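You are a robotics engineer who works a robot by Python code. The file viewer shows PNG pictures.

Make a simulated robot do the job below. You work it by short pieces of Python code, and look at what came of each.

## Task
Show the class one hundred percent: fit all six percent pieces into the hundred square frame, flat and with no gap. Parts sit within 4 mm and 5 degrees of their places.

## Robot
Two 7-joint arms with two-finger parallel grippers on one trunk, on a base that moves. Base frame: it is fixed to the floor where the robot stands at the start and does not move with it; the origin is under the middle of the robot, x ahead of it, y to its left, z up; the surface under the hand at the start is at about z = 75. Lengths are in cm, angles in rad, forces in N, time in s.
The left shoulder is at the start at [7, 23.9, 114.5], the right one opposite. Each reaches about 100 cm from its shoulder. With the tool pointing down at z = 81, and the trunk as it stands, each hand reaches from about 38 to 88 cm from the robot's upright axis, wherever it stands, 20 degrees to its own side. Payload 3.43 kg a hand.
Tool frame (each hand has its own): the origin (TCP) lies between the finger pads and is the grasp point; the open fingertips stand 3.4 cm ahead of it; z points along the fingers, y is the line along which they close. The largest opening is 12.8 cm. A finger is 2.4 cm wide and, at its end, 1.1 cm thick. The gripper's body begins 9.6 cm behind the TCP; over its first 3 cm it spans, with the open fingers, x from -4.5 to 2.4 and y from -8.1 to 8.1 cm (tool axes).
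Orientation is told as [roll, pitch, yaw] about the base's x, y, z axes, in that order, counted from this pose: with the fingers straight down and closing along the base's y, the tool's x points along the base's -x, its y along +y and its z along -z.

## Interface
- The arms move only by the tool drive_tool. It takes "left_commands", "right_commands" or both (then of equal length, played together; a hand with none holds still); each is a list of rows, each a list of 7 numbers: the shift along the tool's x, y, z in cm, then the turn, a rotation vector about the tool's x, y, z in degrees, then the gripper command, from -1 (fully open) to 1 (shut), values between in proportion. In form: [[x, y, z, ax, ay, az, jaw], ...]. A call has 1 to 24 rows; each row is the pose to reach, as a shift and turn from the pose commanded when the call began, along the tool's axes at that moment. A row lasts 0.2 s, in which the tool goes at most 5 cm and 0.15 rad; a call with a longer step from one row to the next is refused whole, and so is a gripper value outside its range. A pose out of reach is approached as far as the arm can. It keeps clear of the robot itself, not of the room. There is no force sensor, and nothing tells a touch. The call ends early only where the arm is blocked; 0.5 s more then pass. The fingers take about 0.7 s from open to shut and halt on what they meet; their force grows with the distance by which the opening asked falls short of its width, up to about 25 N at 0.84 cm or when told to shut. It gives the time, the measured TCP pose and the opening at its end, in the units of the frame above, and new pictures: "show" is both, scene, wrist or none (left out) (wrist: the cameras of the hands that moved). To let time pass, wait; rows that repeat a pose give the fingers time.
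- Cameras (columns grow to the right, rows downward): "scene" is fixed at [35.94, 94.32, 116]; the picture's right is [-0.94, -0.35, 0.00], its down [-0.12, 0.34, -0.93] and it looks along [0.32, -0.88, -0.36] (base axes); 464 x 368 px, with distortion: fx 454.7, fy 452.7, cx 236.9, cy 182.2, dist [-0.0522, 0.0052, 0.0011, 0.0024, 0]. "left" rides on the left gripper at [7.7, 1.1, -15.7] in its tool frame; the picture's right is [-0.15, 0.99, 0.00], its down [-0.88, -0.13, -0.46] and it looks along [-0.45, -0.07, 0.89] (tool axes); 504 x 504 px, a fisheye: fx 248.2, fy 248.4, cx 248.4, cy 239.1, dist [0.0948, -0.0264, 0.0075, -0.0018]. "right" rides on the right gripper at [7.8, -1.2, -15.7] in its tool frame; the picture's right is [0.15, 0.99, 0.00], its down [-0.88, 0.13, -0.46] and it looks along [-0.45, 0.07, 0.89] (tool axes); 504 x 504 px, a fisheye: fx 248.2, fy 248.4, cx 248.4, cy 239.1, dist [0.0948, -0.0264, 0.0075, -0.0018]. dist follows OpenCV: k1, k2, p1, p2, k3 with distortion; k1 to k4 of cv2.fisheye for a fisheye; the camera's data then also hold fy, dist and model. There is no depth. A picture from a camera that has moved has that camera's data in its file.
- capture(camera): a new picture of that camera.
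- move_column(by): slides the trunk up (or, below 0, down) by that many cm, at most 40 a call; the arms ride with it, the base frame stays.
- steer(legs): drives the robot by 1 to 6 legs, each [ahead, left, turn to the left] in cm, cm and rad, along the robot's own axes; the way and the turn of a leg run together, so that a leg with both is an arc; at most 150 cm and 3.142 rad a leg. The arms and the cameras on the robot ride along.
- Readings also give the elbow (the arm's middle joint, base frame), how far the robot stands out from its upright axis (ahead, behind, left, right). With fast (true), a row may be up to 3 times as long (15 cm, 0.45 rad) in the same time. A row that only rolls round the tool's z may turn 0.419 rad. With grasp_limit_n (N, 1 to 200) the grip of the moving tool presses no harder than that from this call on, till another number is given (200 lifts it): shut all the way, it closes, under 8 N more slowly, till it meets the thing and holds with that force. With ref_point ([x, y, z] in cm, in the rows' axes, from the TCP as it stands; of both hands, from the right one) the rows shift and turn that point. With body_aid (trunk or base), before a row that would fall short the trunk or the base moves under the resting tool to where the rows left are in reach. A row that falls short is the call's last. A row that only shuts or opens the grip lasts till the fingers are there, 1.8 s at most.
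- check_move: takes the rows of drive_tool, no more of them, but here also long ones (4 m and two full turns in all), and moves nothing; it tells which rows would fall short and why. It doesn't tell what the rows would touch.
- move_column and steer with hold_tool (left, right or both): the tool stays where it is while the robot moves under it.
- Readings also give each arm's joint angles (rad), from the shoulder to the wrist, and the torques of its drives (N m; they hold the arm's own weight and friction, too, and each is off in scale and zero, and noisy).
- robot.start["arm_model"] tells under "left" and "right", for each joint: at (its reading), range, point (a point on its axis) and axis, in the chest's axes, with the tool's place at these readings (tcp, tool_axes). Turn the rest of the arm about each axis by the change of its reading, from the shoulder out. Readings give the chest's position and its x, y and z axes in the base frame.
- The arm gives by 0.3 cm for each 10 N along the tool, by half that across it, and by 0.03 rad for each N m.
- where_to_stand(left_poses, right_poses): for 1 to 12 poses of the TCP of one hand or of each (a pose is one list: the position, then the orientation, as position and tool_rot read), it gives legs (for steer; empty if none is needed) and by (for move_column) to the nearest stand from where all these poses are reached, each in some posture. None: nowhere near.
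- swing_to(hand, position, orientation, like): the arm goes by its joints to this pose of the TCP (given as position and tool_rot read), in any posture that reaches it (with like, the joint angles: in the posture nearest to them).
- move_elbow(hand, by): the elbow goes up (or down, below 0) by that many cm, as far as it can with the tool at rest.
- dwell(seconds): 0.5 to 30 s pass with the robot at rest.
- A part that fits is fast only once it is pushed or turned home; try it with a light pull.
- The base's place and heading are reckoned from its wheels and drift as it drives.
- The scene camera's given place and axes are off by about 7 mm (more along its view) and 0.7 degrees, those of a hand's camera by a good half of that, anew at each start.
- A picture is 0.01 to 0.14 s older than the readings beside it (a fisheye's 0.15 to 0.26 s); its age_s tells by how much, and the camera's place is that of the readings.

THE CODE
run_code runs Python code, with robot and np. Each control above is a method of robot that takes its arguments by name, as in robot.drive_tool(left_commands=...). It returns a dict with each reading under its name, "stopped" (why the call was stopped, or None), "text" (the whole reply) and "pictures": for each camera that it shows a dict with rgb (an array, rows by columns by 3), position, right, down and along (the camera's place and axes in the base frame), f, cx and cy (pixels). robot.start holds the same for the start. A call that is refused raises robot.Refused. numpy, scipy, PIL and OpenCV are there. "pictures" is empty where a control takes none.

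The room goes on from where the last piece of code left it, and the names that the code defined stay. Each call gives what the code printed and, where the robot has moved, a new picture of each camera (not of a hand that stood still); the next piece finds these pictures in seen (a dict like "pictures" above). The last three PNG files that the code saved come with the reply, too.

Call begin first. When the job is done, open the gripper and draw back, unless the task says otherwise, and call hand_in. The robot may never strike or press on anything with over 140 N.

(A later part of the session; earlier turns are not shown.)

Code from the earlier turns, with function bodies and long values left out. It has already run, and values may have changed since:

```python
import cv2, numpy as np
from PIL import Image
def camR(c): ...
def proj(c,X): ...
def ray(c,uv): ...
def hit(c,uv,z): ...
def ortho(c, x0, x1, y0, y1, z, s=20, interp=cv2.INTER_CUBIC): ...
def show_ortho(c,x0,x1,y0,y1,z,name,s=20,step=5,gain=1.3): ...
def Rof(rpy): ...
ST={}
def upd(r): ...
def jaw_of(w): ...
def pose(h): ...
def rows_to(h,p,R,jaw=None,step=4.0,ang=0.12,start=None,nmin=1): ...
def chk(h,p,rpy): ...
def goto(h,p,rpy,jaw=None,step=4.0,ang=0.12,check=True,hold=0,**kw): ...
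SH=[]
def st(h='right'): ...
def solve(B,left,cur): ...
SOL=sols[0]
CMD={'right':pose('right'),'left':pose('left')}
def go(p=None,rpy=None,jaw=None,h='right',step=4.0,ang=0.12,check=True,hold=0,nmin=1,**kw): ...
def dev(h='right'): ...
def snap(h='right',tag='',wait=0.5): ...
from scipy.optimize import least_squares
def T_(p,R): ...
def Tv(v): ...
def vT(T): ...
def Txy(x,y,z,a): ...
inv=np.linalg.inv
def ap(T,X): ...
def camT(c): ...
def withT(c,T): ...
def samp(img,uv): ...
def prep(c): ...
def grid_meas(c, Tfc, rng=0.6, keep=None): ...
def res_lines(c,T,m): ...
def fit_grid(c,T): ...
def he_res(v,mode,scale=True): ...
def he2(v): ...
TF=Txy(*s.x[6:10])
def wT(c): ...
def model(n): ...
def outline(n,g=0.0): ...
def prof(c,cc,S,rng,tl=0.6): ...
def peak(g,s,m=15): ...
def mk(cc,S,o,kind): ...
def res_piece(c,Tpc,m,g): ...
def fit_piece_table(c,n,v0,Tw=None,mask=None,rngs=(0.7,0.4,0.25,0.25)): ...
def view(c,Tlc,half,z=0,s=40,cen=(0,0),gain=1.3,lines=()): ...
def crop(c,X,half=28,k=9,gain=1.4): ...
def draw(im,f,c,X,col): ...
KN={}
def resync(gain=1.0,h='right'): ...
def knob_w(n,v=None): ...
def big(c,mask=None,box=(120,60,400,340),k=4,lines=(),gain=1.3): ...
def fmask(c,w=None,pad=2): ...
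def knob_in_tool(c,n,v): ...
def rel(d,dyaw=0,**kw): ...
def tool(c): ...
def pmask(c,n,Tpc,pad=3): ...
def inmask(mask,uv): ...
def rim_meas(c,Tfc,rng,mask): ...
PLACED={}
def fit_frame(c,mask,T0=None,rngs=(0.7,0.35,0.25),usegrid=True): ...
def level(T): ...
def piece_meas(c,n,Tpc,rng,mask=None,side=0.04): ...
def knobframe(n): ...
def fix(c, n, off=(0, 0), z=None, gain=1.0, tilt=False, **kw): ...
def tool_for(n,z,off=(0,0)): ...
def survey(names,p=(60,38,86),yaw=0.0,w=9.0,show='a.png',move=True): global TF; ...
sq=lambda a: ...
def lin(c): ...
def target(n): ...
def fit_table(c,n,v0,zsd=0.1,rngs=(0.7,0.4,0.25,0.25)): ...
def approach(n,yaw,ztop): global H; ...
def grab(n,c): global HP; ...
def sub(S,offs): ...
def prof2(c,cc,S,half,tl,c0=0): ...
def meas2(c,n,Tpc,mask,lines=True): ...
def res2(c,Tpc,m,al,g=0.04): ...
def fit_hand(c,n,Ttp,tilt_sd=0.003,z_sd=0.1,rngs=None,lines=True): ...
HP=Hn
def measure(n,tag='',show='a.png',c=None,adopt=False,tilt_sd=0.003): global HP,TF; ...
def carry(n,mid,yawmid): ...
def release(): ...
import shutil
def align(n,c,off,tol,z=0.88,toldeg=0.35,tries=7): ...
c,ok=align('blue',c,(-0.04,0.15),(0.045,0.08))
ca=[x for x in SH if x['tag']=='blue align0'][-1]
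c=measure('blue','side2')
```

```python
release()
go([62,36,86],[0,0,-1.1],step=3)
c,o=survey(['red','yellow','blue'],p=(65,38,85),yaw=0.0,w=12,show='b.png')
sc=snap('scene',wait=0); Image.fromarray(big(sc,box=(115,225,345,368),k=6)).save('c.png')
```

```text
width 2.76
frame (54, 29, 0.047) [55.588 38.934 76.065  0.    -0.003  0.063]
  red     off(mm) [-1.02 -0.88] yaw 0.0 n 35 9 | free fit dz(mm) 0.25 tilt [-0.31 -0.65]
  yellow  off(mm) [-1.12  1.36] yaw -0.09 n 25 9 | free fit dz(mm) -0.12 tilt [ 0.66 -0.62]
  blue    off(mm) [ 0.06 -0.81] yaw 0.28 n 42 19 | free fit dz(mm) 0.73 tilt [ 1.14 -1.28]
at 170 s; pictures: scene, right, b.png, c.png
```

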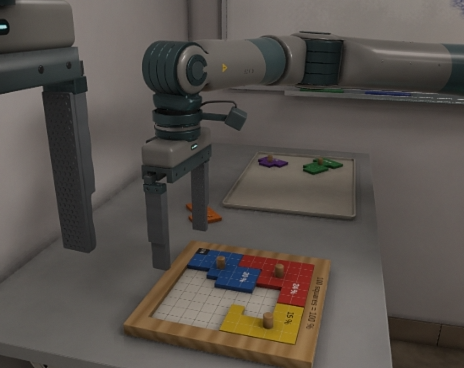

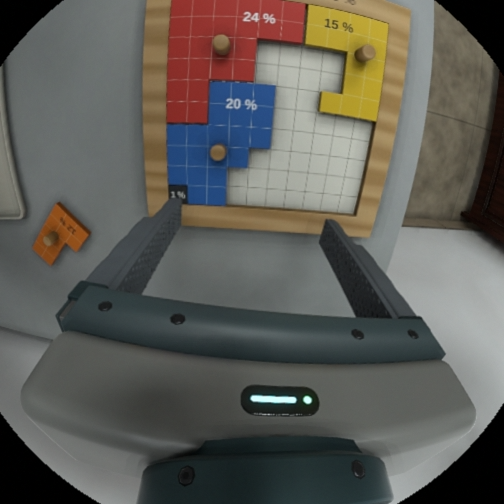

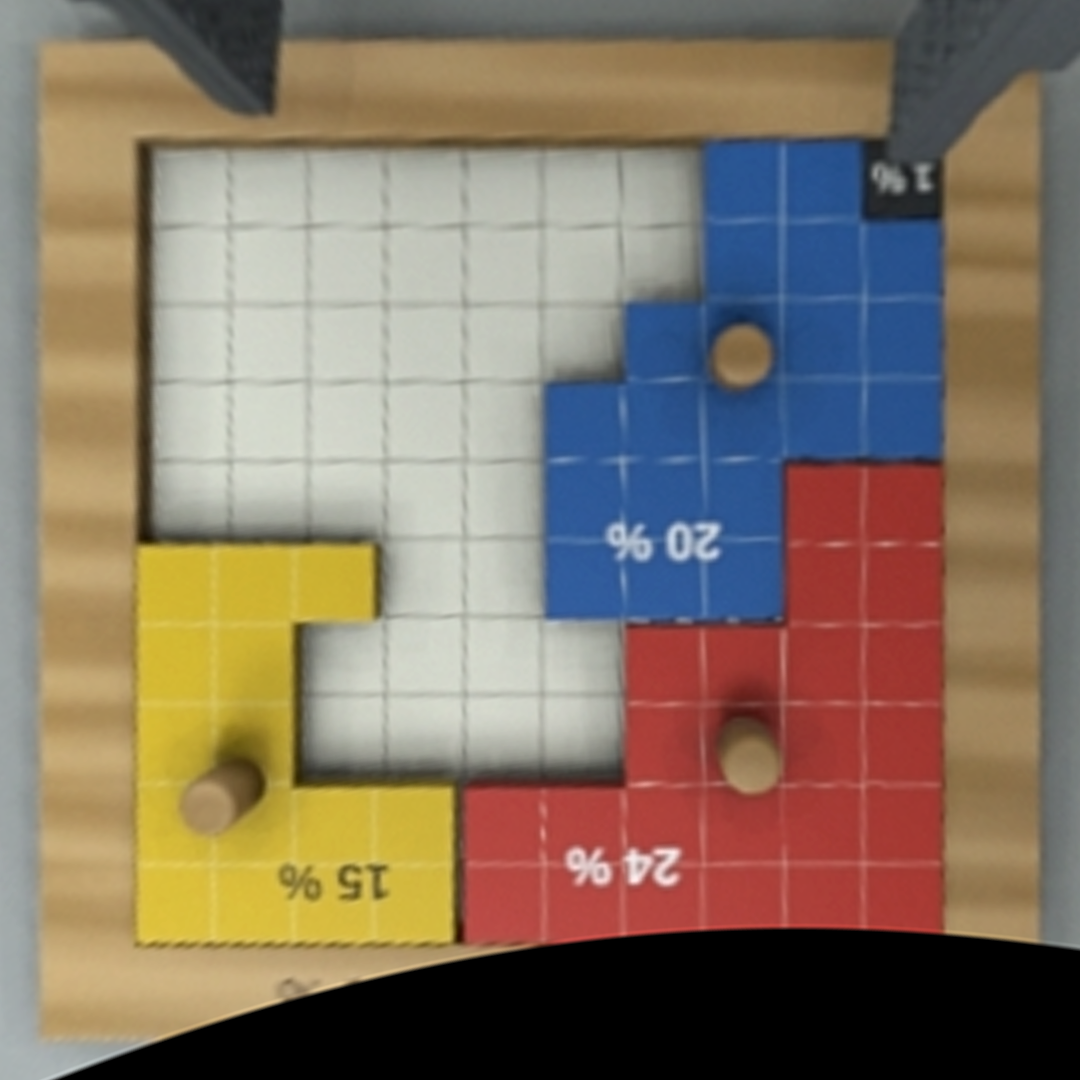

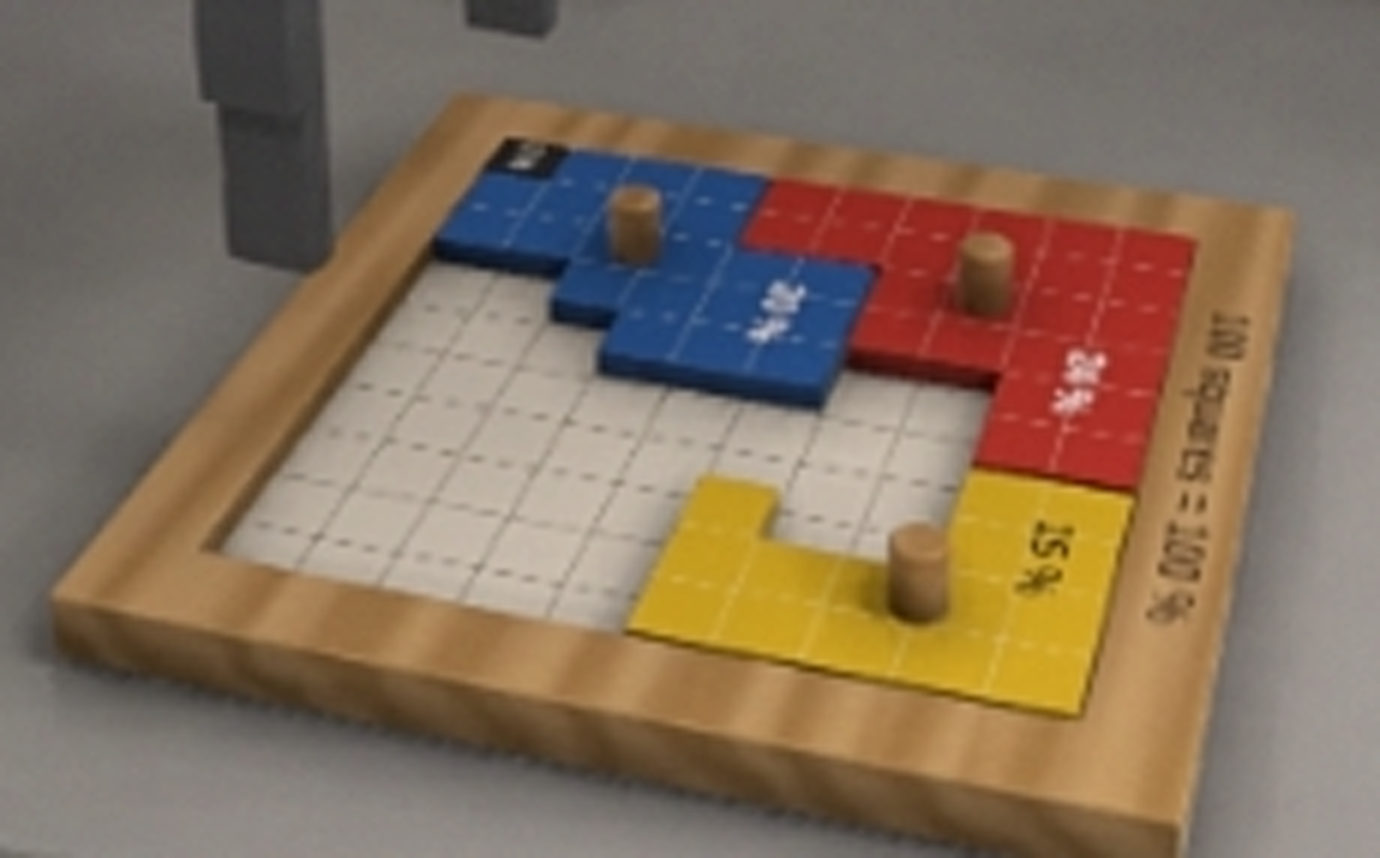

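```python
SV=[x for x in SH if x['tag']=='survey']
for x in SV: print(x['Tfc'][:3,3])
def joint(n,views,kinds=(0,1),verbose=True,zfix=None):
    tg=target(n); v=np.r_[tg[:3,3],SOL[n][0]*np.pi/2]; v0=v.copy(); v[:2]=PLACED[n][:2,3]
    for rng in(0.3,0.25,0.25):
        ms=[piece_meas(x,n,inv(Txy(*v))@x['Tfc'],rng,fmask(x)) for x in views]
        ms=[m[np.isin(m[:,10],kinds)] for m in ms]
        s=least_squares(lambda v:np.concatenate([res_piece(x,inv(Txy(*v))@x['Tfc'],m,0.05) for x,m in zip(views,ms)]+[[0 if zfix is None else 100*(v[2]-zfix)]]),v,loss='cauchy',f_scale=0.25); v=s.x
    if verbose: print(n,kinds,'off',np.round((v-v0)[:2]*10,2),'top',v[2].round(3),'yaw',np.degrees(v[3]-v0[3]).round(2),[len(m) for m in ms],np.median(abs(s.fun)).round(3))
    return v
for kinds in((0,),(1,),(0,1)):
    joint('red',SV,kinds); joint('yellow',SV[1:],kinds)
```

```text
[-5.8875 -3.046  24.7847]
[-4.6594  6.4122 25.6849]
[ 1.3219 -2.3817 24.7772]
red (0,) off [-0.72 -0.78] top 0.686 yaw 0.08 [29, 15, 26] 0.151
yellow (0,) off [-0.47  0.66] top 0.79 yaw -0.09 [17, 16] 0.12
red (1,) off [-0.79 -0.82] top 0.655 yaw 0.02 [20, 11, 9] 0.046
yellow (1,) off [-0.63  0.57] top 0.704 yaw -0.12 [17, 9] 0.079
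red (0, 1) off [-0.75 -0.79] top 0.672 yaw 0.06 [49, 26, 35] 0.121
yellow (0, 1) off [-0.6   0.62] top 0.719 yaw -0.09 [34, 25] 0.135
at 170 s; pictures: none, as the robot has not moved
```

```python
TH=0.69
for n,o_ in(('red',(-0.075,-0.08)),('yellow',(-0.06,0.06)),('blue',(0.0,-0.07))): PLACED[n]=T_([o_[0],o_[1],0],np.eye(3))@target(n)
go([62,8,88],[0,0,-0.2],jaw=jaw_of(4),step=3)
CMD['left']=pose('left'); go([58,69,102],[0,0,0],h='left')
r=upd(robot.steer(legs=[[0,7,0]])); print(ST['robot x, y, heading'])
upd(robot.dwell(seconds=1.0)); CMD['left']=pose('left'); CMD['right']=pose('right'); st(); st('left')
c=approach('green',-0.58,75.93)
```

```text
[4.54, 23.94, -0.004]
right [62.01, 15.01, 88.08] [0.007, -0.003, -0.196] w 4.02 q [1.649, 0.482, -1.503, 1.822, -1.484, 1.646, -1.6] elb [50.92, -17.31, 108.73] chest [4.93, 24.12, 105.44]
left [58.08, 75.89, 102.16] [0.002, 0.002, 0.0] w 12.81 q [2.461, 1.148, -2.224, 1.632, 1.906, -1.73, 0.401] elb [25.97, 85.51, 119.86] chest [4.93, 24.12, 105.44]
above [ 55.7659 -27.3895  75.7763  -0.579 ] 15 0.111 [-0.069   0.1123  6.8539] (array([-0.12, -0.02, -0.07]), array([ 0.0006, -0.0004, -0.0028]))
right [55.02, -27.53, 82.63] [0.001, 0.0, -0.584] w 4.02 q [1.508, 1.353, -1.48, 1.873, -1.578, 1.6, -2.042] elb [23.8, -41.04, 105.42] chest [4.95, 23.96, 105.86]
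around [ 55.829  -27.3757  75.7952  -0.5766] 11 0.041 [ 0.1077 -0.0466  3.8248] (array([ 0.06, -0.03, -0.13]), array([ 0.0006, -0.0004, -0.0028]))
at 184 s; pictures: scene, right, a.png
```

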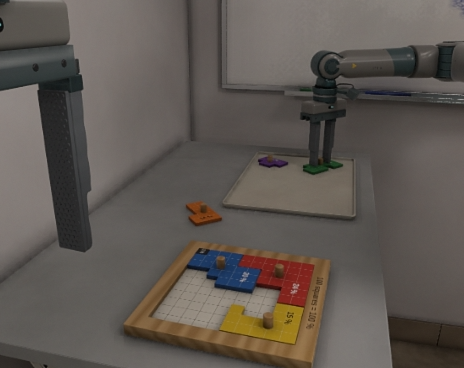

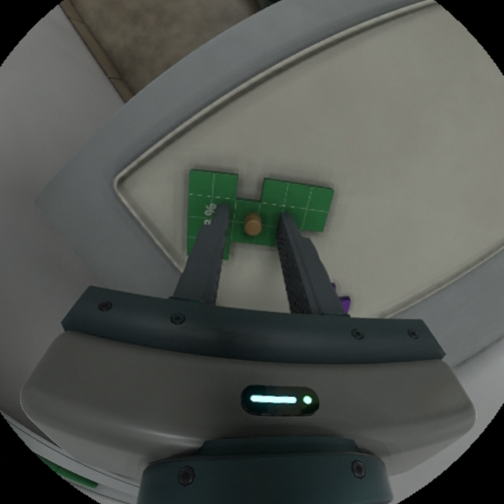

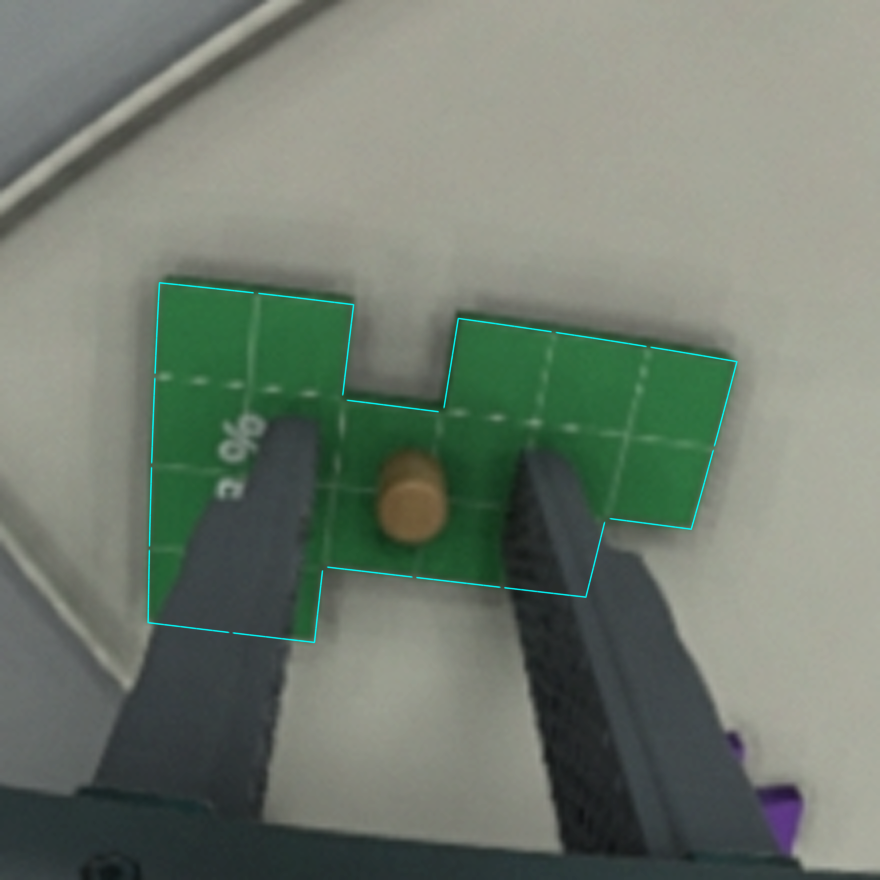

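```python
c=grab('green',c); shutil.copy('a.png','b.png')
c=carry('green',(58,8),-1.0)
```

```text
width 1.3
right [55.16, -27.32, 84.81] [-0.003, 0.003, -0.585] w 1.3 q [1.52, 1.344, -1.436, 1.869, -1.559, 1.655, -2.037] elb [24.04, -41.14, 105.53] chest [4.96, 23.95, 105.86]
free [ 0.0347  0.0112  0.0041 -0.0029  0.0038 -0.0016] 63 0.0930766542982111 [0.0084 0.0054 0.0131 0.004  0.0048 0.0013]
held [ 0.0343  0.0089  0.0035 -0.0004  0.0004 -0.0011] 63 0.08967614102767968 [0.0084 0.0042 0.013  0.0018 0.0018 0.001 ]
right [54.78, 41.2, 83.66] [-0.001, 0.001, -1.514] w 1.3 q [1.588, -0.098, -1.546, 1.553, -1.557, 1.59, 0.017] elb [53.73, 6.93, 106.65] chest [4.99, 24.21, 105.85]
[green hover] err(mm) [-0.31  1.5  30.29] rot(deg) [ 0.02  0.23 -0.14] (rigid [-0.19  1.4  30.  ] ) | slip [-0.11 -0.1   0.28] [-0.06 -0.1  -0.17] 60 0.11 | frame (18, 32, 0.059) [55.378 38.572 76.063 -0.001 -0.001  0.062] | dev [-0.23 -0.23 -0.  ]
at 197 s; pictures: scene, right, b.png, a.png
```

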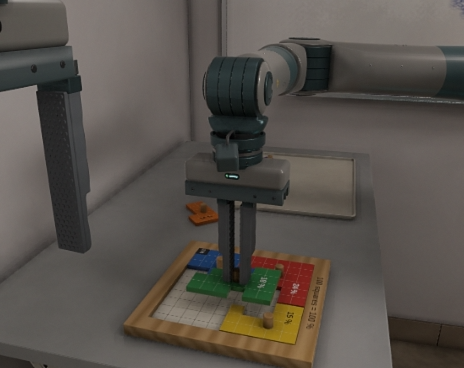

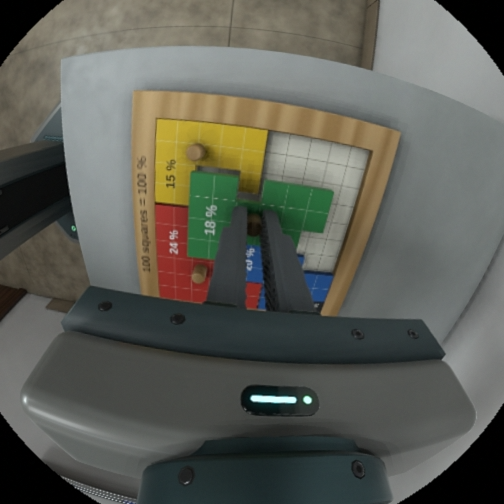

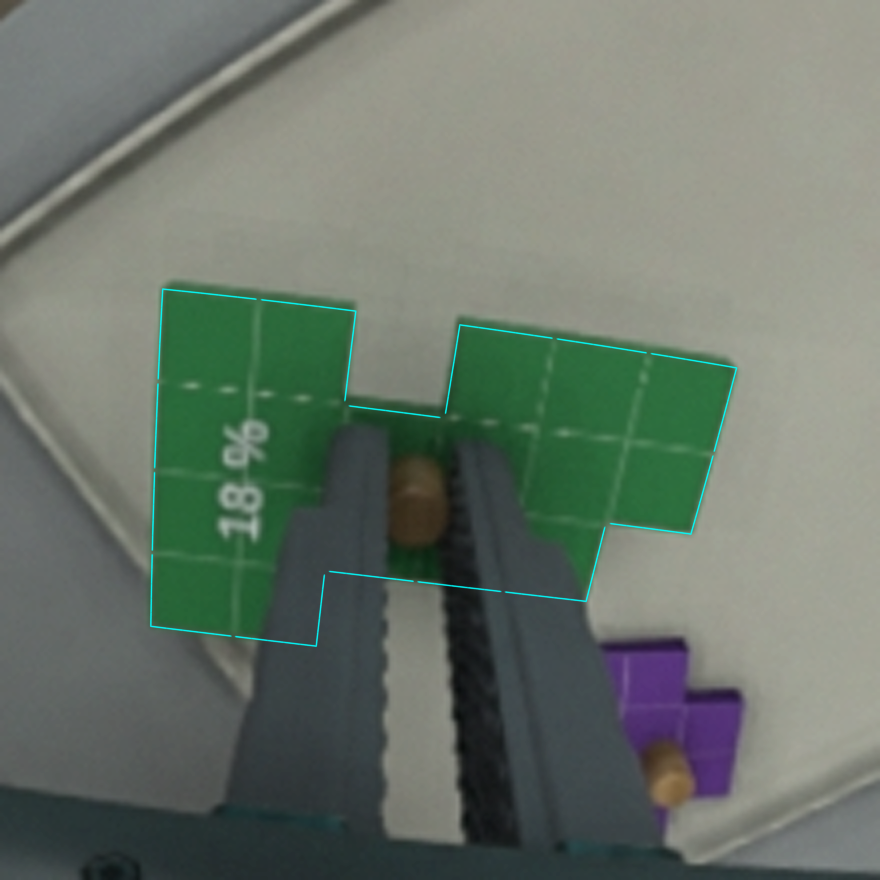

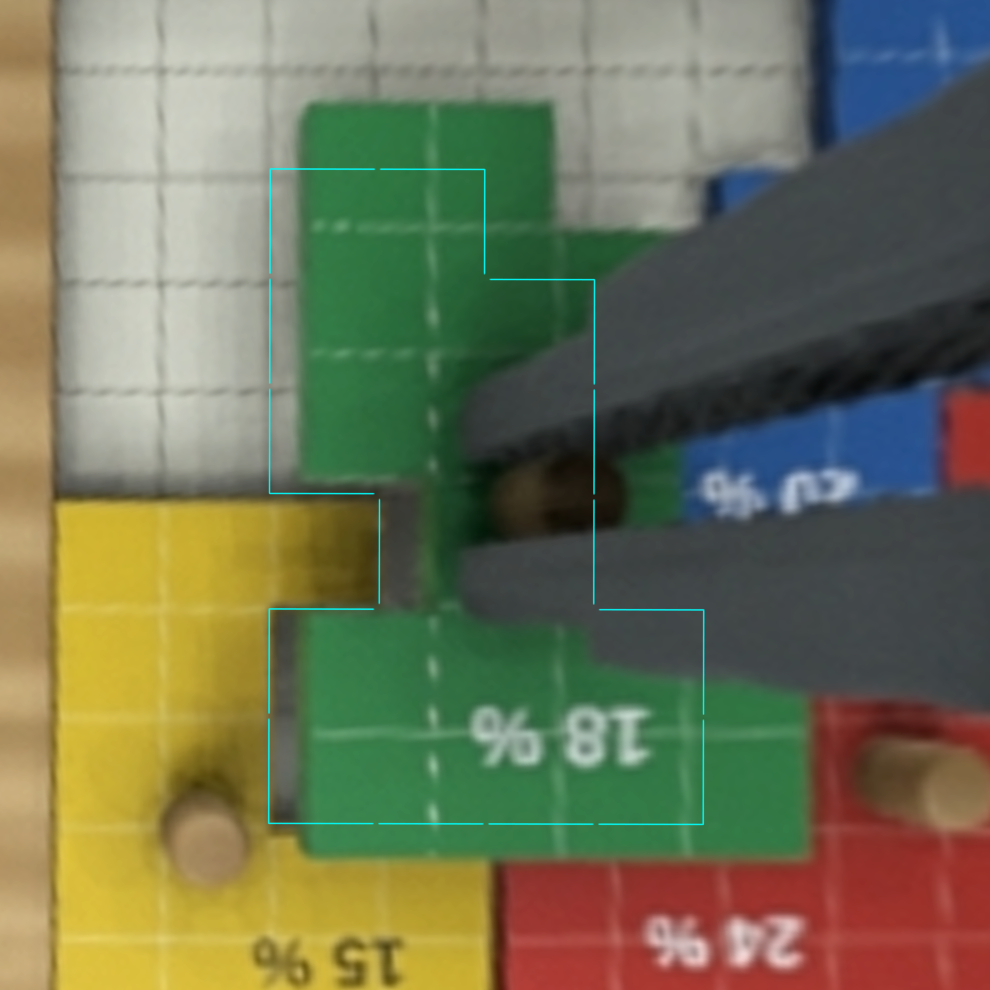

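```python
c,ok=align('green',c,(-0.06,0.0),(0.035,0.07),z=0.9,toldeg=0.3); print(ok)
def slipv(c,n): return np.round(fit_hand(c,n,HP,tilt_sd=0.03,z_sd=0.2)[1]*[10,10,10,57,57,57],2)
print(slipv(c,'green'))
if ok:
    rel([0,0,0.45-c['err'][2]],step=0.15); c=measure('green','enter'); print(slipv(c,'green'))
```

```text
[green align0] err(mm) [0.49 1.14 9.18] rot(deg) [-0.    0.25 -0.07] (rigid [0.5  1.08 8.91] ) | slip [-0.05 -0.02  0.28] [-0.03 -0.04  0.09] 60 0.14 | frame (22, 31, 0.044) [55.484 38.629 76.082 -0.001 -0.     0.063] | dev [-0.02 -0.05  0.01]
[green align1] err(mm) [-0.14  0.4   8.92] rot(deg) [-0.03  0.26 -0.07] (rigid [-0.16  0.34  8.72] ) | slip [-0.05  0.01  0.2 ] [-0.04 -0.05  0.09] 60 0.13 | frame (22, 31, 0.044) [55.515 38.668 76.16  -0.001 -0.001  0.063] | dev [ 0.02 -0.01  0.09]
[green align2] err(mm) [-0.12  0.41  8.95] rot(deg) [-0.02  0.24 -0.08] (rigid [-0.15  0.36  8.73] ) | slip [-0.04  0.02  0.22] [-0.03 -0.04  0.07] 61 0.15 | frame (22, 31, 0.043) [55.513 38.665 76.159 -0.001 -0.     0.063] | dev [0.05 0.01 0.08]
[green align3] err(mm) [-0.81 -0.35  8.67] rot(deg) [-0.03  0.23 -0.05] (rigid [-0.86 -0.35  8.54] ) | slip [0.   0.05 0.13] [-0.02 -0.04  0.09] 61 0.12 | frame (23, 31, 0.044) [55.41  38.632 75.967 -0.001 -0.     0.063] | dev [-0.09 -0.07 -0.14]
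True
[-0.03  0.05  0.15 -0.01 -0.27  0.08]
[green enter] err(mm) [-0.57 -0.94  4.61] rot(deg) [ 0.05  0.23 -0.08] (rigid [-0.42 -1.14  4.05] ) | slip [-0.19 -0.15  0.56] [-0.03  0.03  0.09] 56 0.15 | frame (23, 30, 0.057) [55.441 38.817 75.986 -0.001 -0.     0.063] | dev [-0.01  0.04 -0.15]
[-0.24 -0.18  0.8  -0.3   0.57  0.06]
at 203 s; pictures: scene, right, a.png
```

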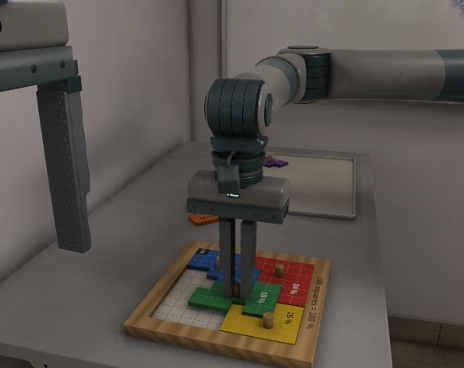

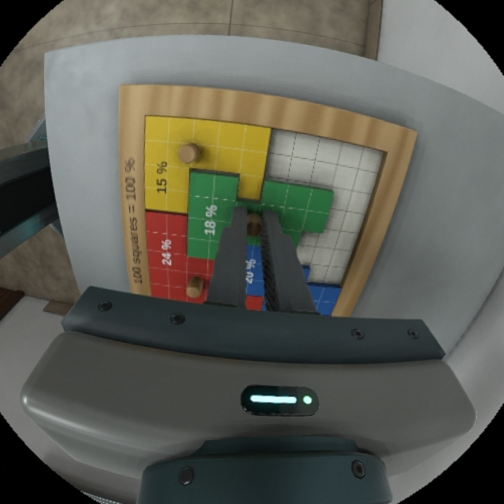

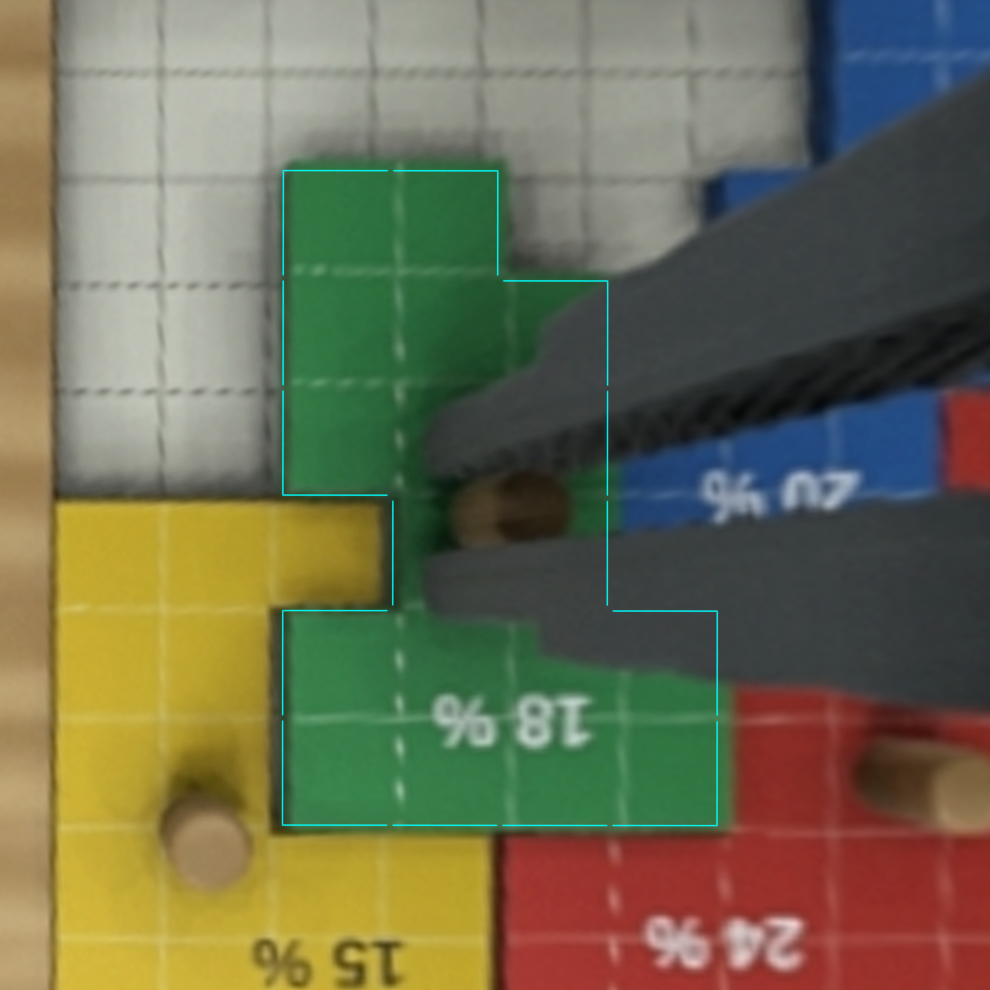

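```python
fix(c,'green',off=(-0.07,0.0),z=0.22,step=0.1,gain=0.8); c=measure('green','lower'); print(slipv(c,'green'))
fix(c,'green',off=(-0.07,0.0),z=0.05,step=0.1,gain=0.7); c=measure('green','lower2'); print(slipv(c,'green'))
```

```text
[green lower] err(mm) [-1.46  1.23  2.37] rot(deg) [0.05 0.24 0.22] (rigid [-1.34  1.14  1.41] ) | slip [-0.07 -0.16  0.96] [-0.03  0.01  0.38] 52 0.16 | frame (20, 30, 0.046) [55.497 38.756 76.052 -0.001 -0.     0.063] | dev [-0.05  0.13 -0.11]
[-0.08 -0.15  1.11 -0.24  0.34  0.36]
[green lower2] err(mm) [-0.88  0.76  1.54] rot(deg) [-0.05  0.26  0.12] (rigid [-0.47  0.39  0.06] ) | slip [-0.34 -0.44  1.48] [-0.03  0.01  0.3 ] 49 0.17 | frame (22, 30, 0.052) [55.438 38.617 76.078 -0.001 -0.001  0.063] | dev [-0.08  0.01 -0.03]
[-0.36 -0.42  1.64 -0.32  0.38  0.27]
at 206 s; pictures: scene, right, a.png
```

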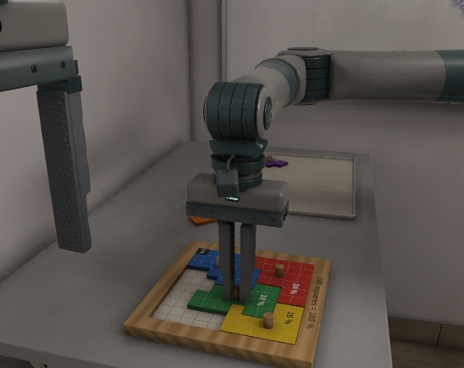

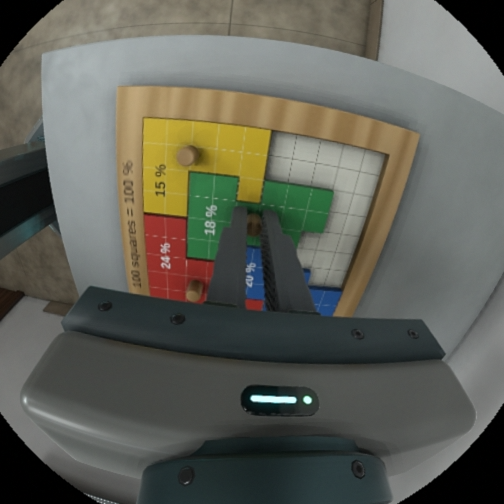

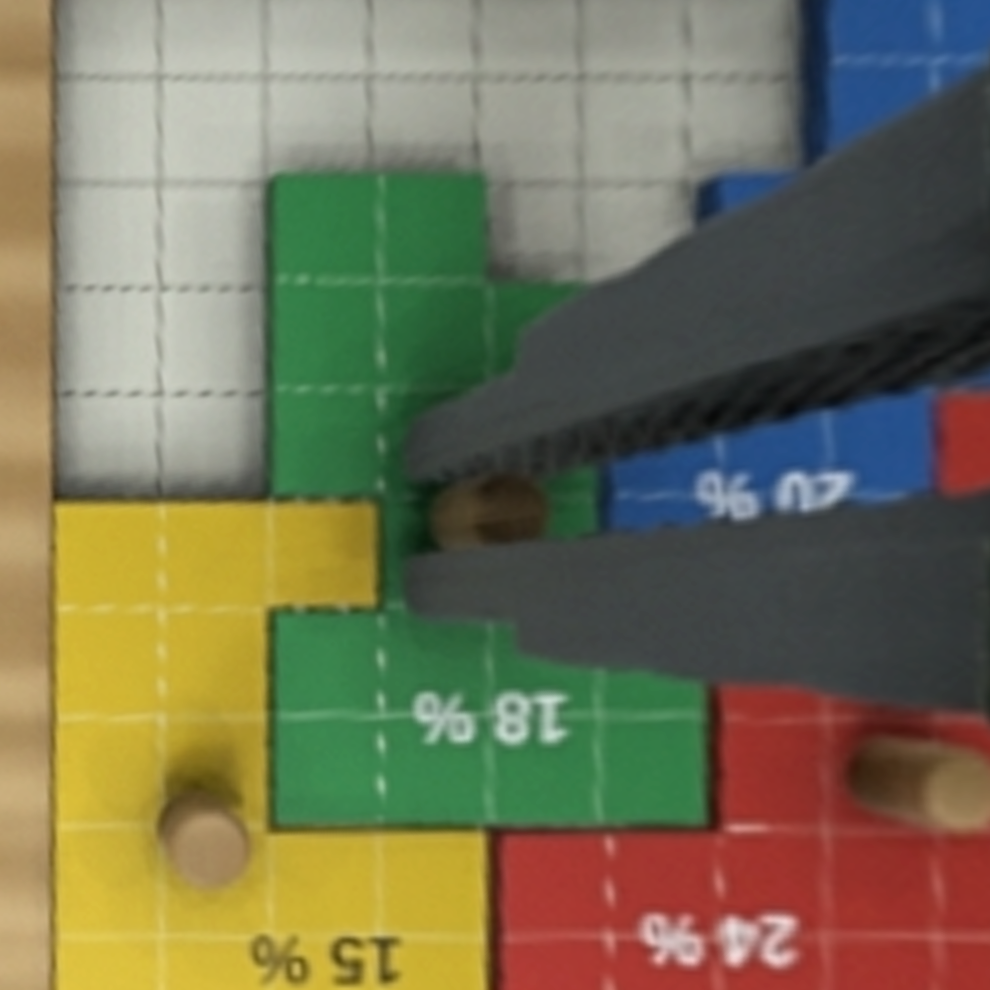

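```python
release()
go([60,38,87],[0,0,-0.8],step=3)
c,o=survey(['red','yellow','blue','green'],p=(64,41,86),yaw=0.0,w=12,show='b.png')
sc=snap('scene',wait=0); Image.fromarray(big(sc,box=(115,225,345,368),k=6)).save('c.png')
```

```text
width 2.79
frame (24, 28, 0.04) [55.452 38.82  76.043  0.002 -0.003  0.067]
  red     off(mm) [-0.94 -1.15] yaw 0.04 n 40 11 | free fit dz(mm) 0.08 tilt [0.16 0.1 ]
  yellow  off(mm) [-0.9   1.17] yaw 0.03 n 29 13 | free fit dz(mm) -0.02 tilt [ 0.59 -0.7 ]
  blue    off(mm) [ 0.01 -1.03] yaw 0.29 n 35 14 | free fit dz(mm) 0.66 tilt [ 0.78 -0.98]
  green   off(mm) [-0.41  0.87] yaw -0.03 n 33 14 | free fit dz(mm) 1.73 tilt [-0.82 -2.89]
at 213 s; pictures: scene, right, b.png, c.png
```

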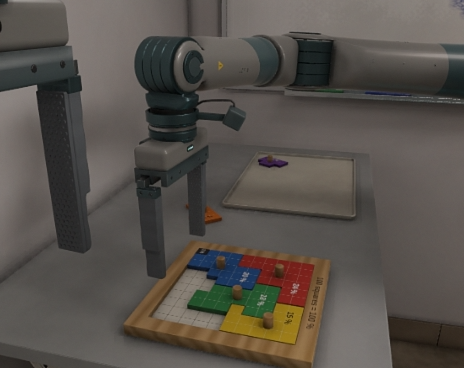

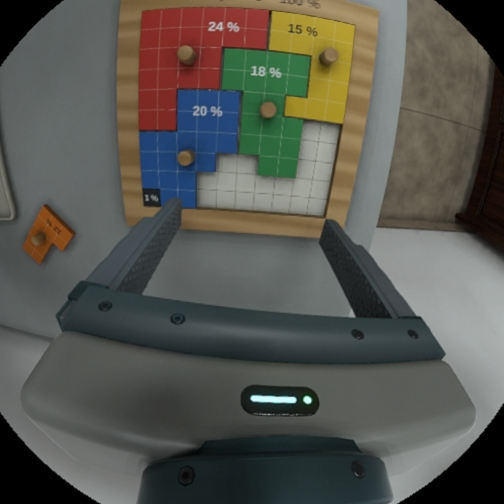

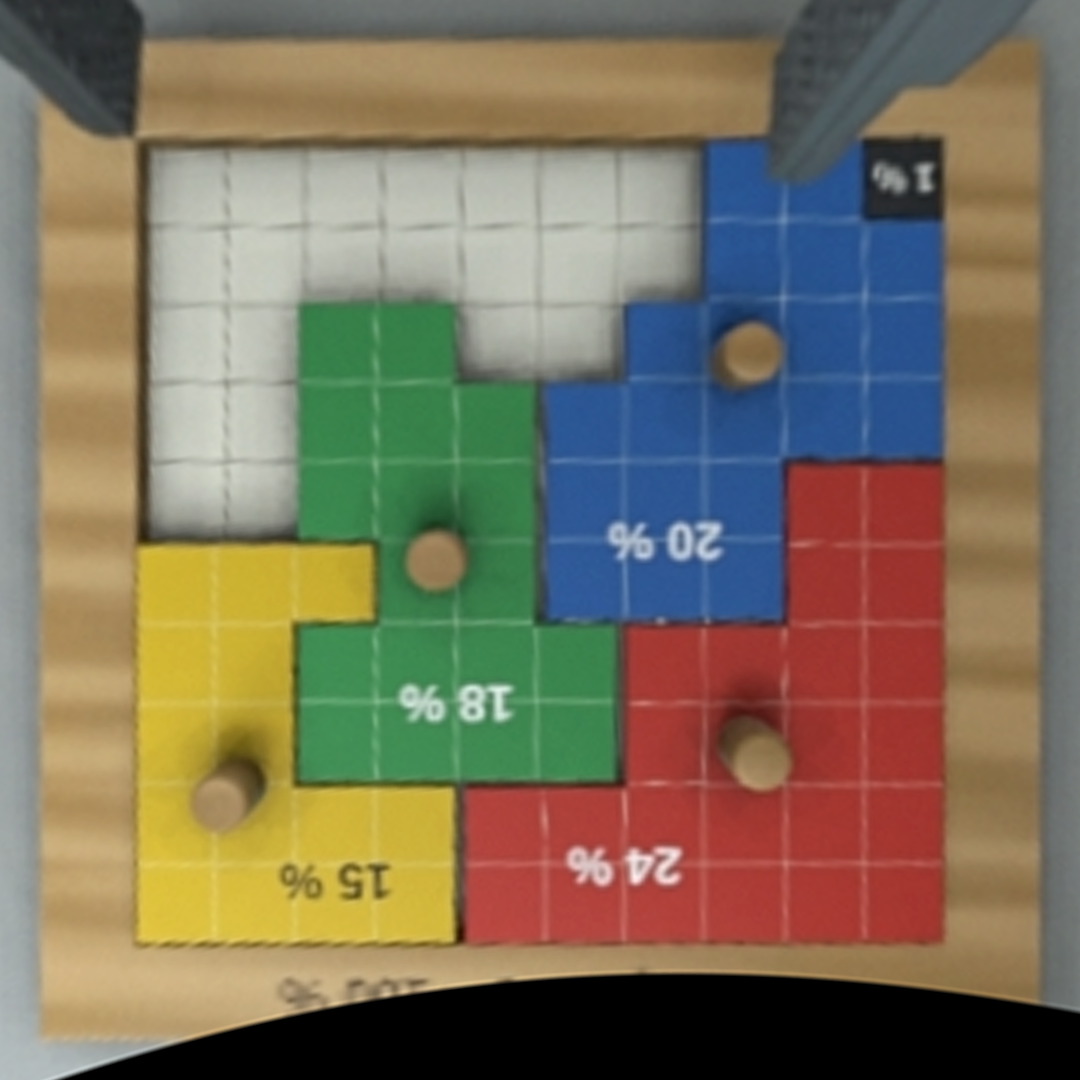

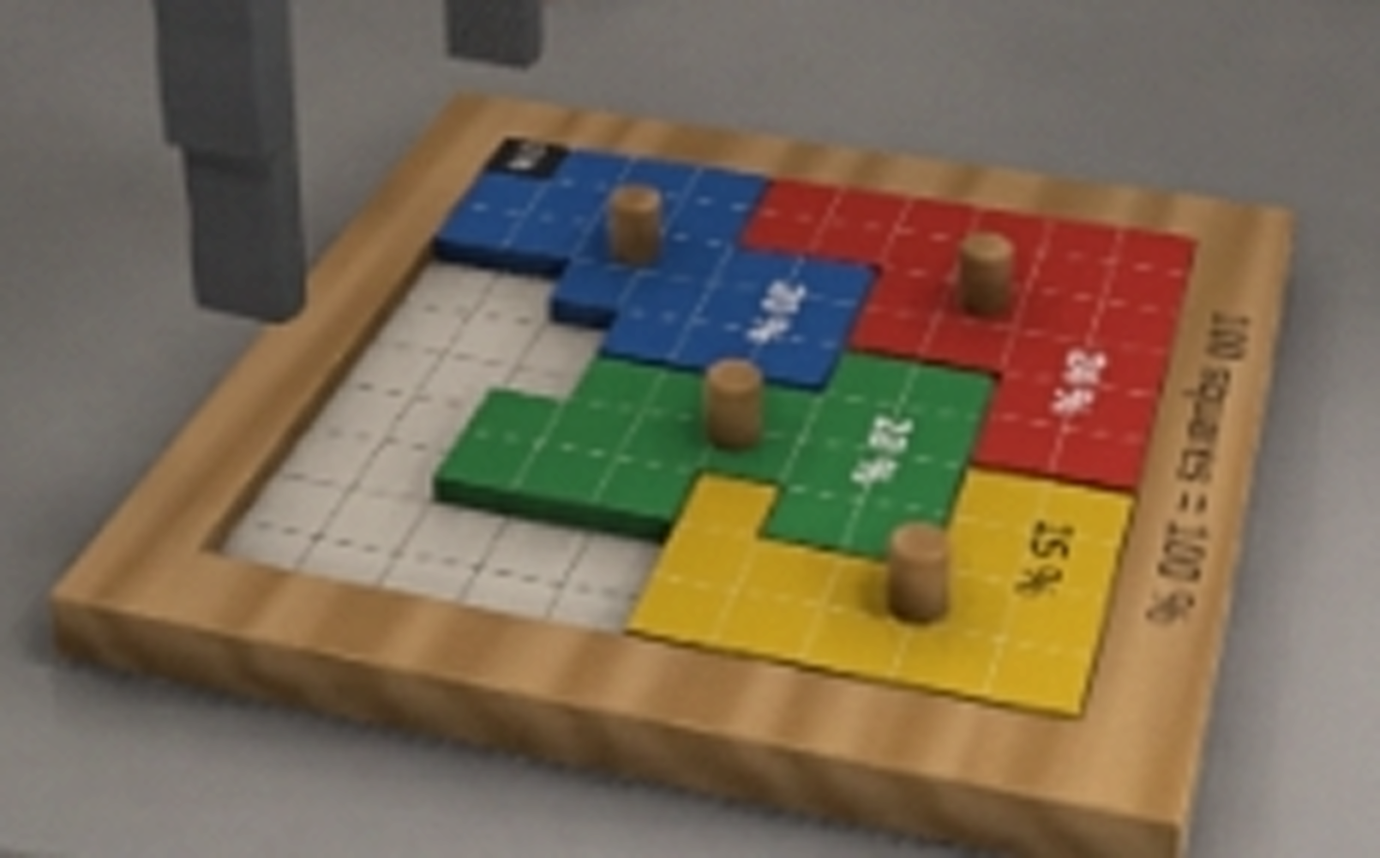

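```python
n='green'; PLACED[n]=T_([-0.04,0.08,0],np.eye(3))@target(n)
def around_in_frame(n,yaw,w=3.0):
    global HP
    k=ap(TF@PLACED[n],[*KN[n],0])
    go([k[0],k[1],85],[0,0,yaw],jaw=jaw_of(w),step=2.5); go([k[0],k[1],k[2]+6.3],step=1.2)
    c=snap(tag=n+' re'); F,info,_=fit_frame(c,fmask(c)); k=ap(F@PLACED[n],[*KN[n],0]); print(info,k-c['tp'])
    rel(k+[0,0,3.95]-c['tp'],step=0.6)
    c=snap(tag=n+' re2'); F,info,_=fit_frame(c,fmask(c)); k=ap(F@PLACED[n],[*KN[n],0]); c['F']=F
    print(info,'tool from knob (frame axes)',ap(inv(F),c['tp'])-ap(PLACED[n],[*KN[n],0]))
    Image.fromarray(big(c,None,box=(150,100,370,320),lines=[(inv(F@PLACED[n])@wT(c),outline(n,0.05),(0,255,255))])).save('a.png')
    return c
c=around_in_frame('green',0.066)
```

```text
(3, 31, 0.031) [ 0.0988 -0.0809 -6.1567]
(2, 31, 0.019) tool from knob (frame axes) [-0.0398  0.0658  3.9304]
at 218 s; pictures: scene, right, a.png
```

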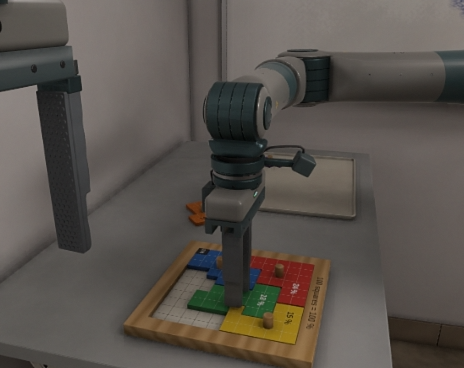

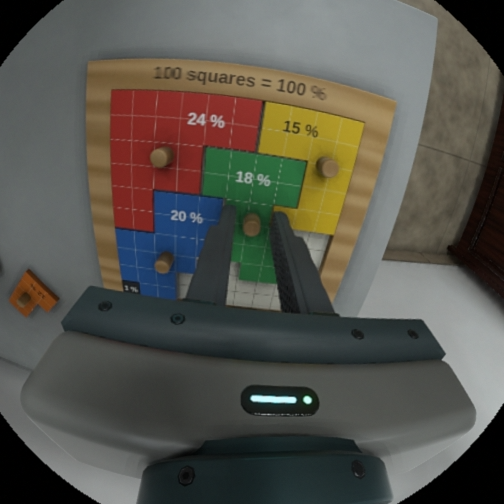

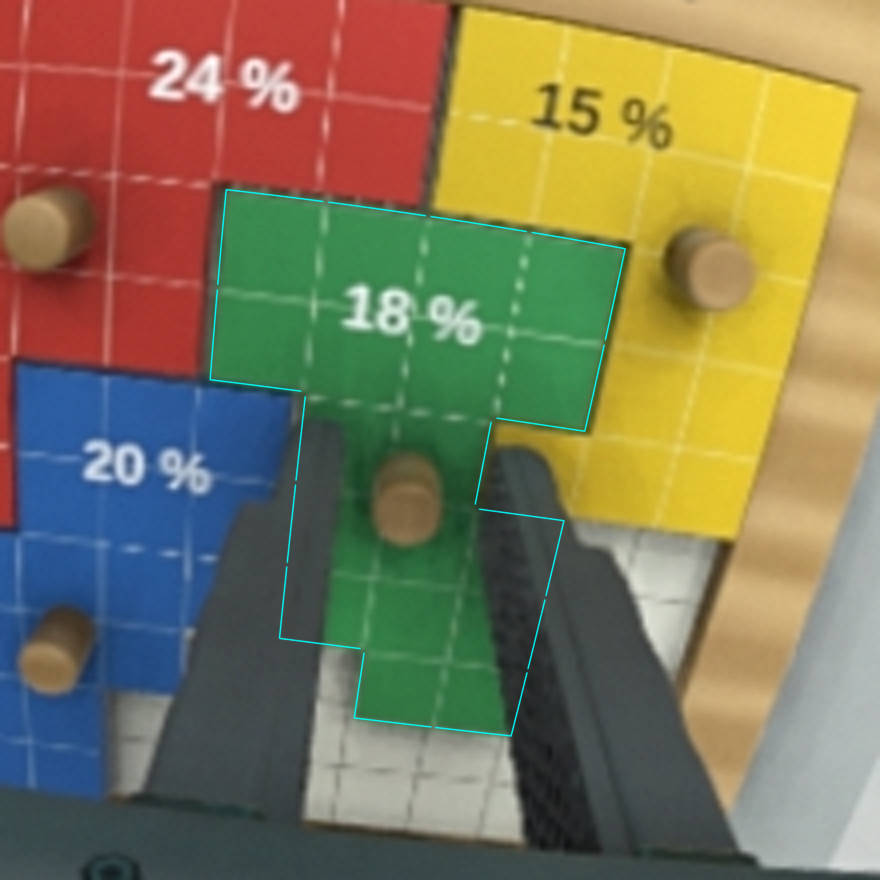

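```python
def placed_now(c,n,F,kinds=(0,)):
    Tfc=inv(F)@wT(c); tg=target(n); v=np.r_[PLACED[n][:2,3],SOL[n][0]*np.pi/2]; Tf=lambda v:Txy(v[0],v[1],TH+0.03,v[2])
    for rng in(0.35,0.25):
        m=piece_meas(c,n,inv(Tf(v))@Tfc,rng,fmask(c)); m=m[np.isin(m[:,10],kinds)]
        v=least_squares(lambda v:res_piece(c,inv(Tf(v))@Tfc,m,0.05),v,loss='cauchy',f_scale=0.25).x
    return np.round((v[:2]-tg[:2,3])*10,2),round(np.degrees(v[2]-SOL[n][0]*np.pi/2),2),len(m)
print('before',placed_now(c,'green',c['F']))
rel(TF[:3,:3]@np.array([0,-0.25,0]),nmin=2); c=snap(); F,info,_=fit_frame(c,fmask(c)); print(ap(inv(F),c['tp'])-ap(PLACED[n],[*KN[n],0]))
go(jaw=1.0,hold=4,grasp_limit_n=6); c=snap(); F,info,_=fit_frame(c,fmask(c)); print('gripped',ST['right_width'],placed_now(c,'green',F),[placed_now(c,q,F) for q in('red','yellow','blue')])
Image.fromarray(view(c,inv(F)@wT(c),11,z=TH,s=45,gain=1.1)).save('a.png')
```

```text
before (array([0.18, 0.88]), np.float64(-0.03), 11)
[ 0.0519 -0.1451  3.926 ]
gripped 1.33 (array([0.25, 0.19]), np.float64(-0.37), 7) [(array([-0.33, -0.85]), np.float64(-0.0), 29), (array([-0.29,  1.14]), np.float64(0.01), 15), (array([ 0.57, -0.95]), np.float64(0.25), 19)]
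at 222 s; pictures: scene, right, a.png
```

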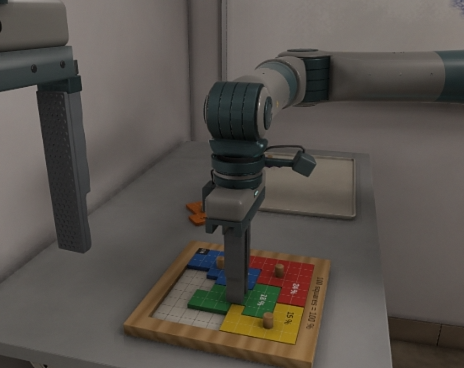

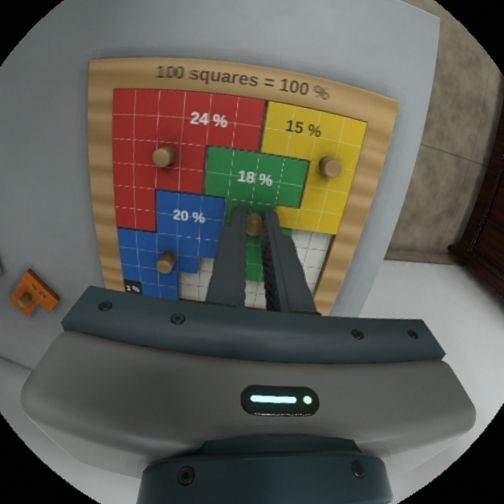

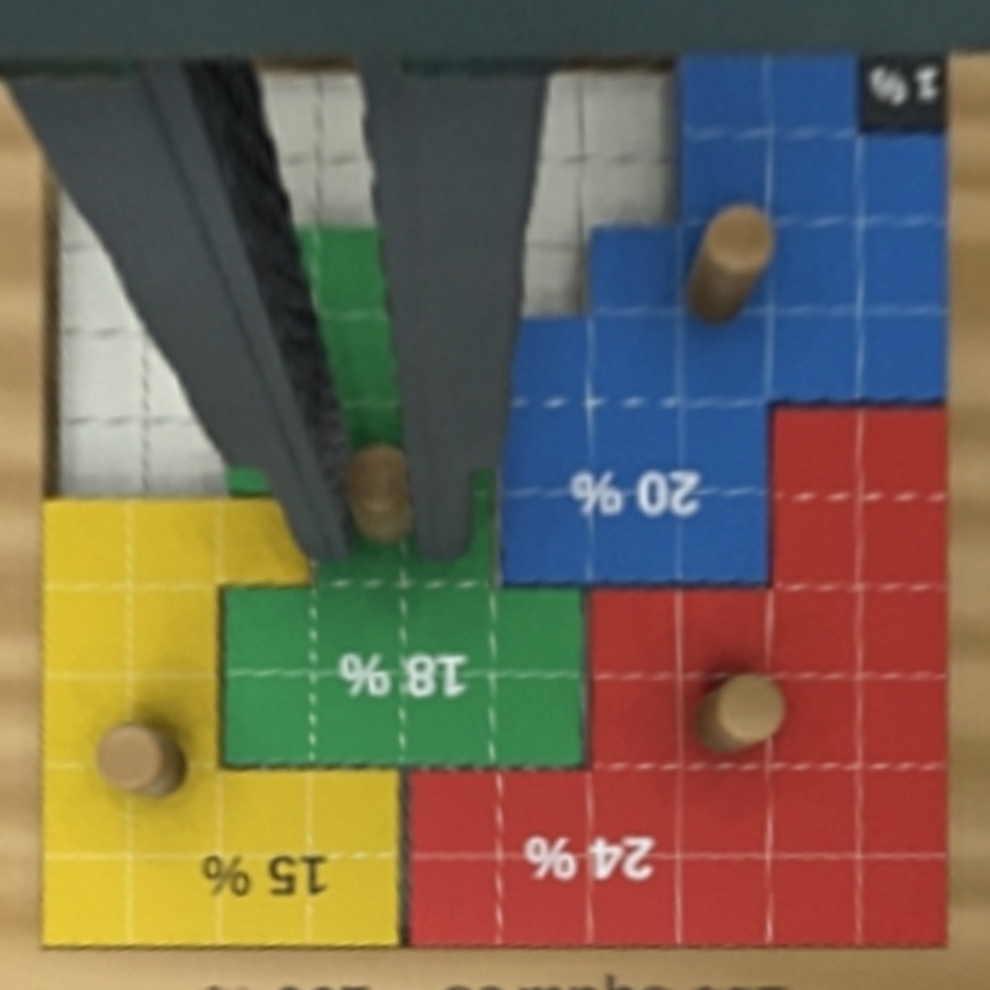

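```python
release()
c,o=survey(['red','yellow','blue','green'],p=(66,41,85),yaw=0.3,w=12,show='b.png'); sA=c
c,o=survey(['red','yellow','blue','green'],p=(58,35,85),yaw=-1.3,w=12,show=None); sB=c
for n in('red','yellow','blue','green'):
    for kinds in((0,),(1,)): joint(n,[sA,sB],kinds)
c=approach('orange',0.45,75.6)
```

```text
width 2.83
frame (25, 29, 0.038) [55.585 38.731 76.094  0.003 -0.001  0.065]
  red     off(mm) [-1.24 -0.9 ] yaw 0.0 n 22 5 | free fit dz(mm) 0.47 tilt [-0.05 -0.78]
  yellow  off(mm) [-1.33  1.45] yaw 0.01 n 26 10 | free fit dz(mm) -0.56 tilt [ 0.48 -0.72]
  blue    off(mm) [-0.13 -0.84] yaw 0.28 n 43 20 | free fit dz(mm) 1.04 tilt [ 0.38 -0.24]
  green   off(mm) [-0.63  0.42] yaw -0.42 n 31 11 | free fit dz(mm) 1.32 tilt [-0.58 -2.14]
frame (20, 37, 0.041) [55.542 38.7   75.997 -0.001  0.     0.065]
  red     off(mm) [-1.09 -1.43] yaw 0.04 n 29 11 | free fit dz(mm) 0.36 tilt [0.16 0.36]
  yellow  off(mm) [-0.76  0.76] yaw -0.0 n 33 16 | free fit dz(mm) 0.65 tilt [ 0.76 -0.42]
  blue    off(mm) [ 0.   -1.32] yaw 0.41 n 36 13 | free fit dz(mm) 0.76 tilt [ 0.2  -0.16]
  green   off(mm) [-0.35 -0.1 ] yaw -0.32 n 33 15 | free fit dz(mm) 1.87 tilt [-0.35 -4.07]
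red (0,) off [-1.02 -0.98] top 0.675 yaw 0.01 [17, 18] 0.162
red (1,) off [-0.53 -0.43] top 0.781 yaw 0.06 [5, 11] 0.014
yellow (0,) off [-0.59  0.83] top 0.769 yaw 0.03 [16, 17] 0.139
yellow (1,) off [-0.71  0.62] top 0.718 yaw -0.06 [10, 16] 0.081
blue (0,) off [-0.07 -0.87] top 0.706 yaw 0.28 [23, 23] 0.117
blue (1,) off [-0.33 -0.87] top 0.758 yaw 0.34 [20, 13] 0.124
green (0,) off [-0.45  0.1 ] top 0.764 yaw -0.39 [20, 19] 0.106
green (1,) off [-0.82 -0.44] top 0.826 yaw -0.19 [11, 15] 0.135
above [73.6129 11.9265 76.1084 -0.9606] 6 0.101 [ 0.5913 -0.4644  6.3124] (array([0.01, 0.05, 0.01]), array([-0.0016, -0.0015,  0.0014]))
right [72.87, 12.7, 82.42] [-0.003, -0.001, 0.452] w 4.26 q [1.548, 0.408, -1.52, 1.433, -1.6, 1.607, -2.576] elb [52.08, -14.35, 105.21] chest [4.99, 24.05, 105.8]
Traceback (most recent call last):
  File "code48", line 7, in <module>
    c=approach('orange',0.45,75.6)
  File "code27", line 19, in approach
    assert len(m)>=8 and e<0.2 and abs(v[2]-ztop)<0.35
           ^^^^^^^^^^^^^^^^^^^^^^^^^^^^^^^^^^^^^^^^^^^
AssertionError
at 238 s; pictures: scene, right, b.png
```

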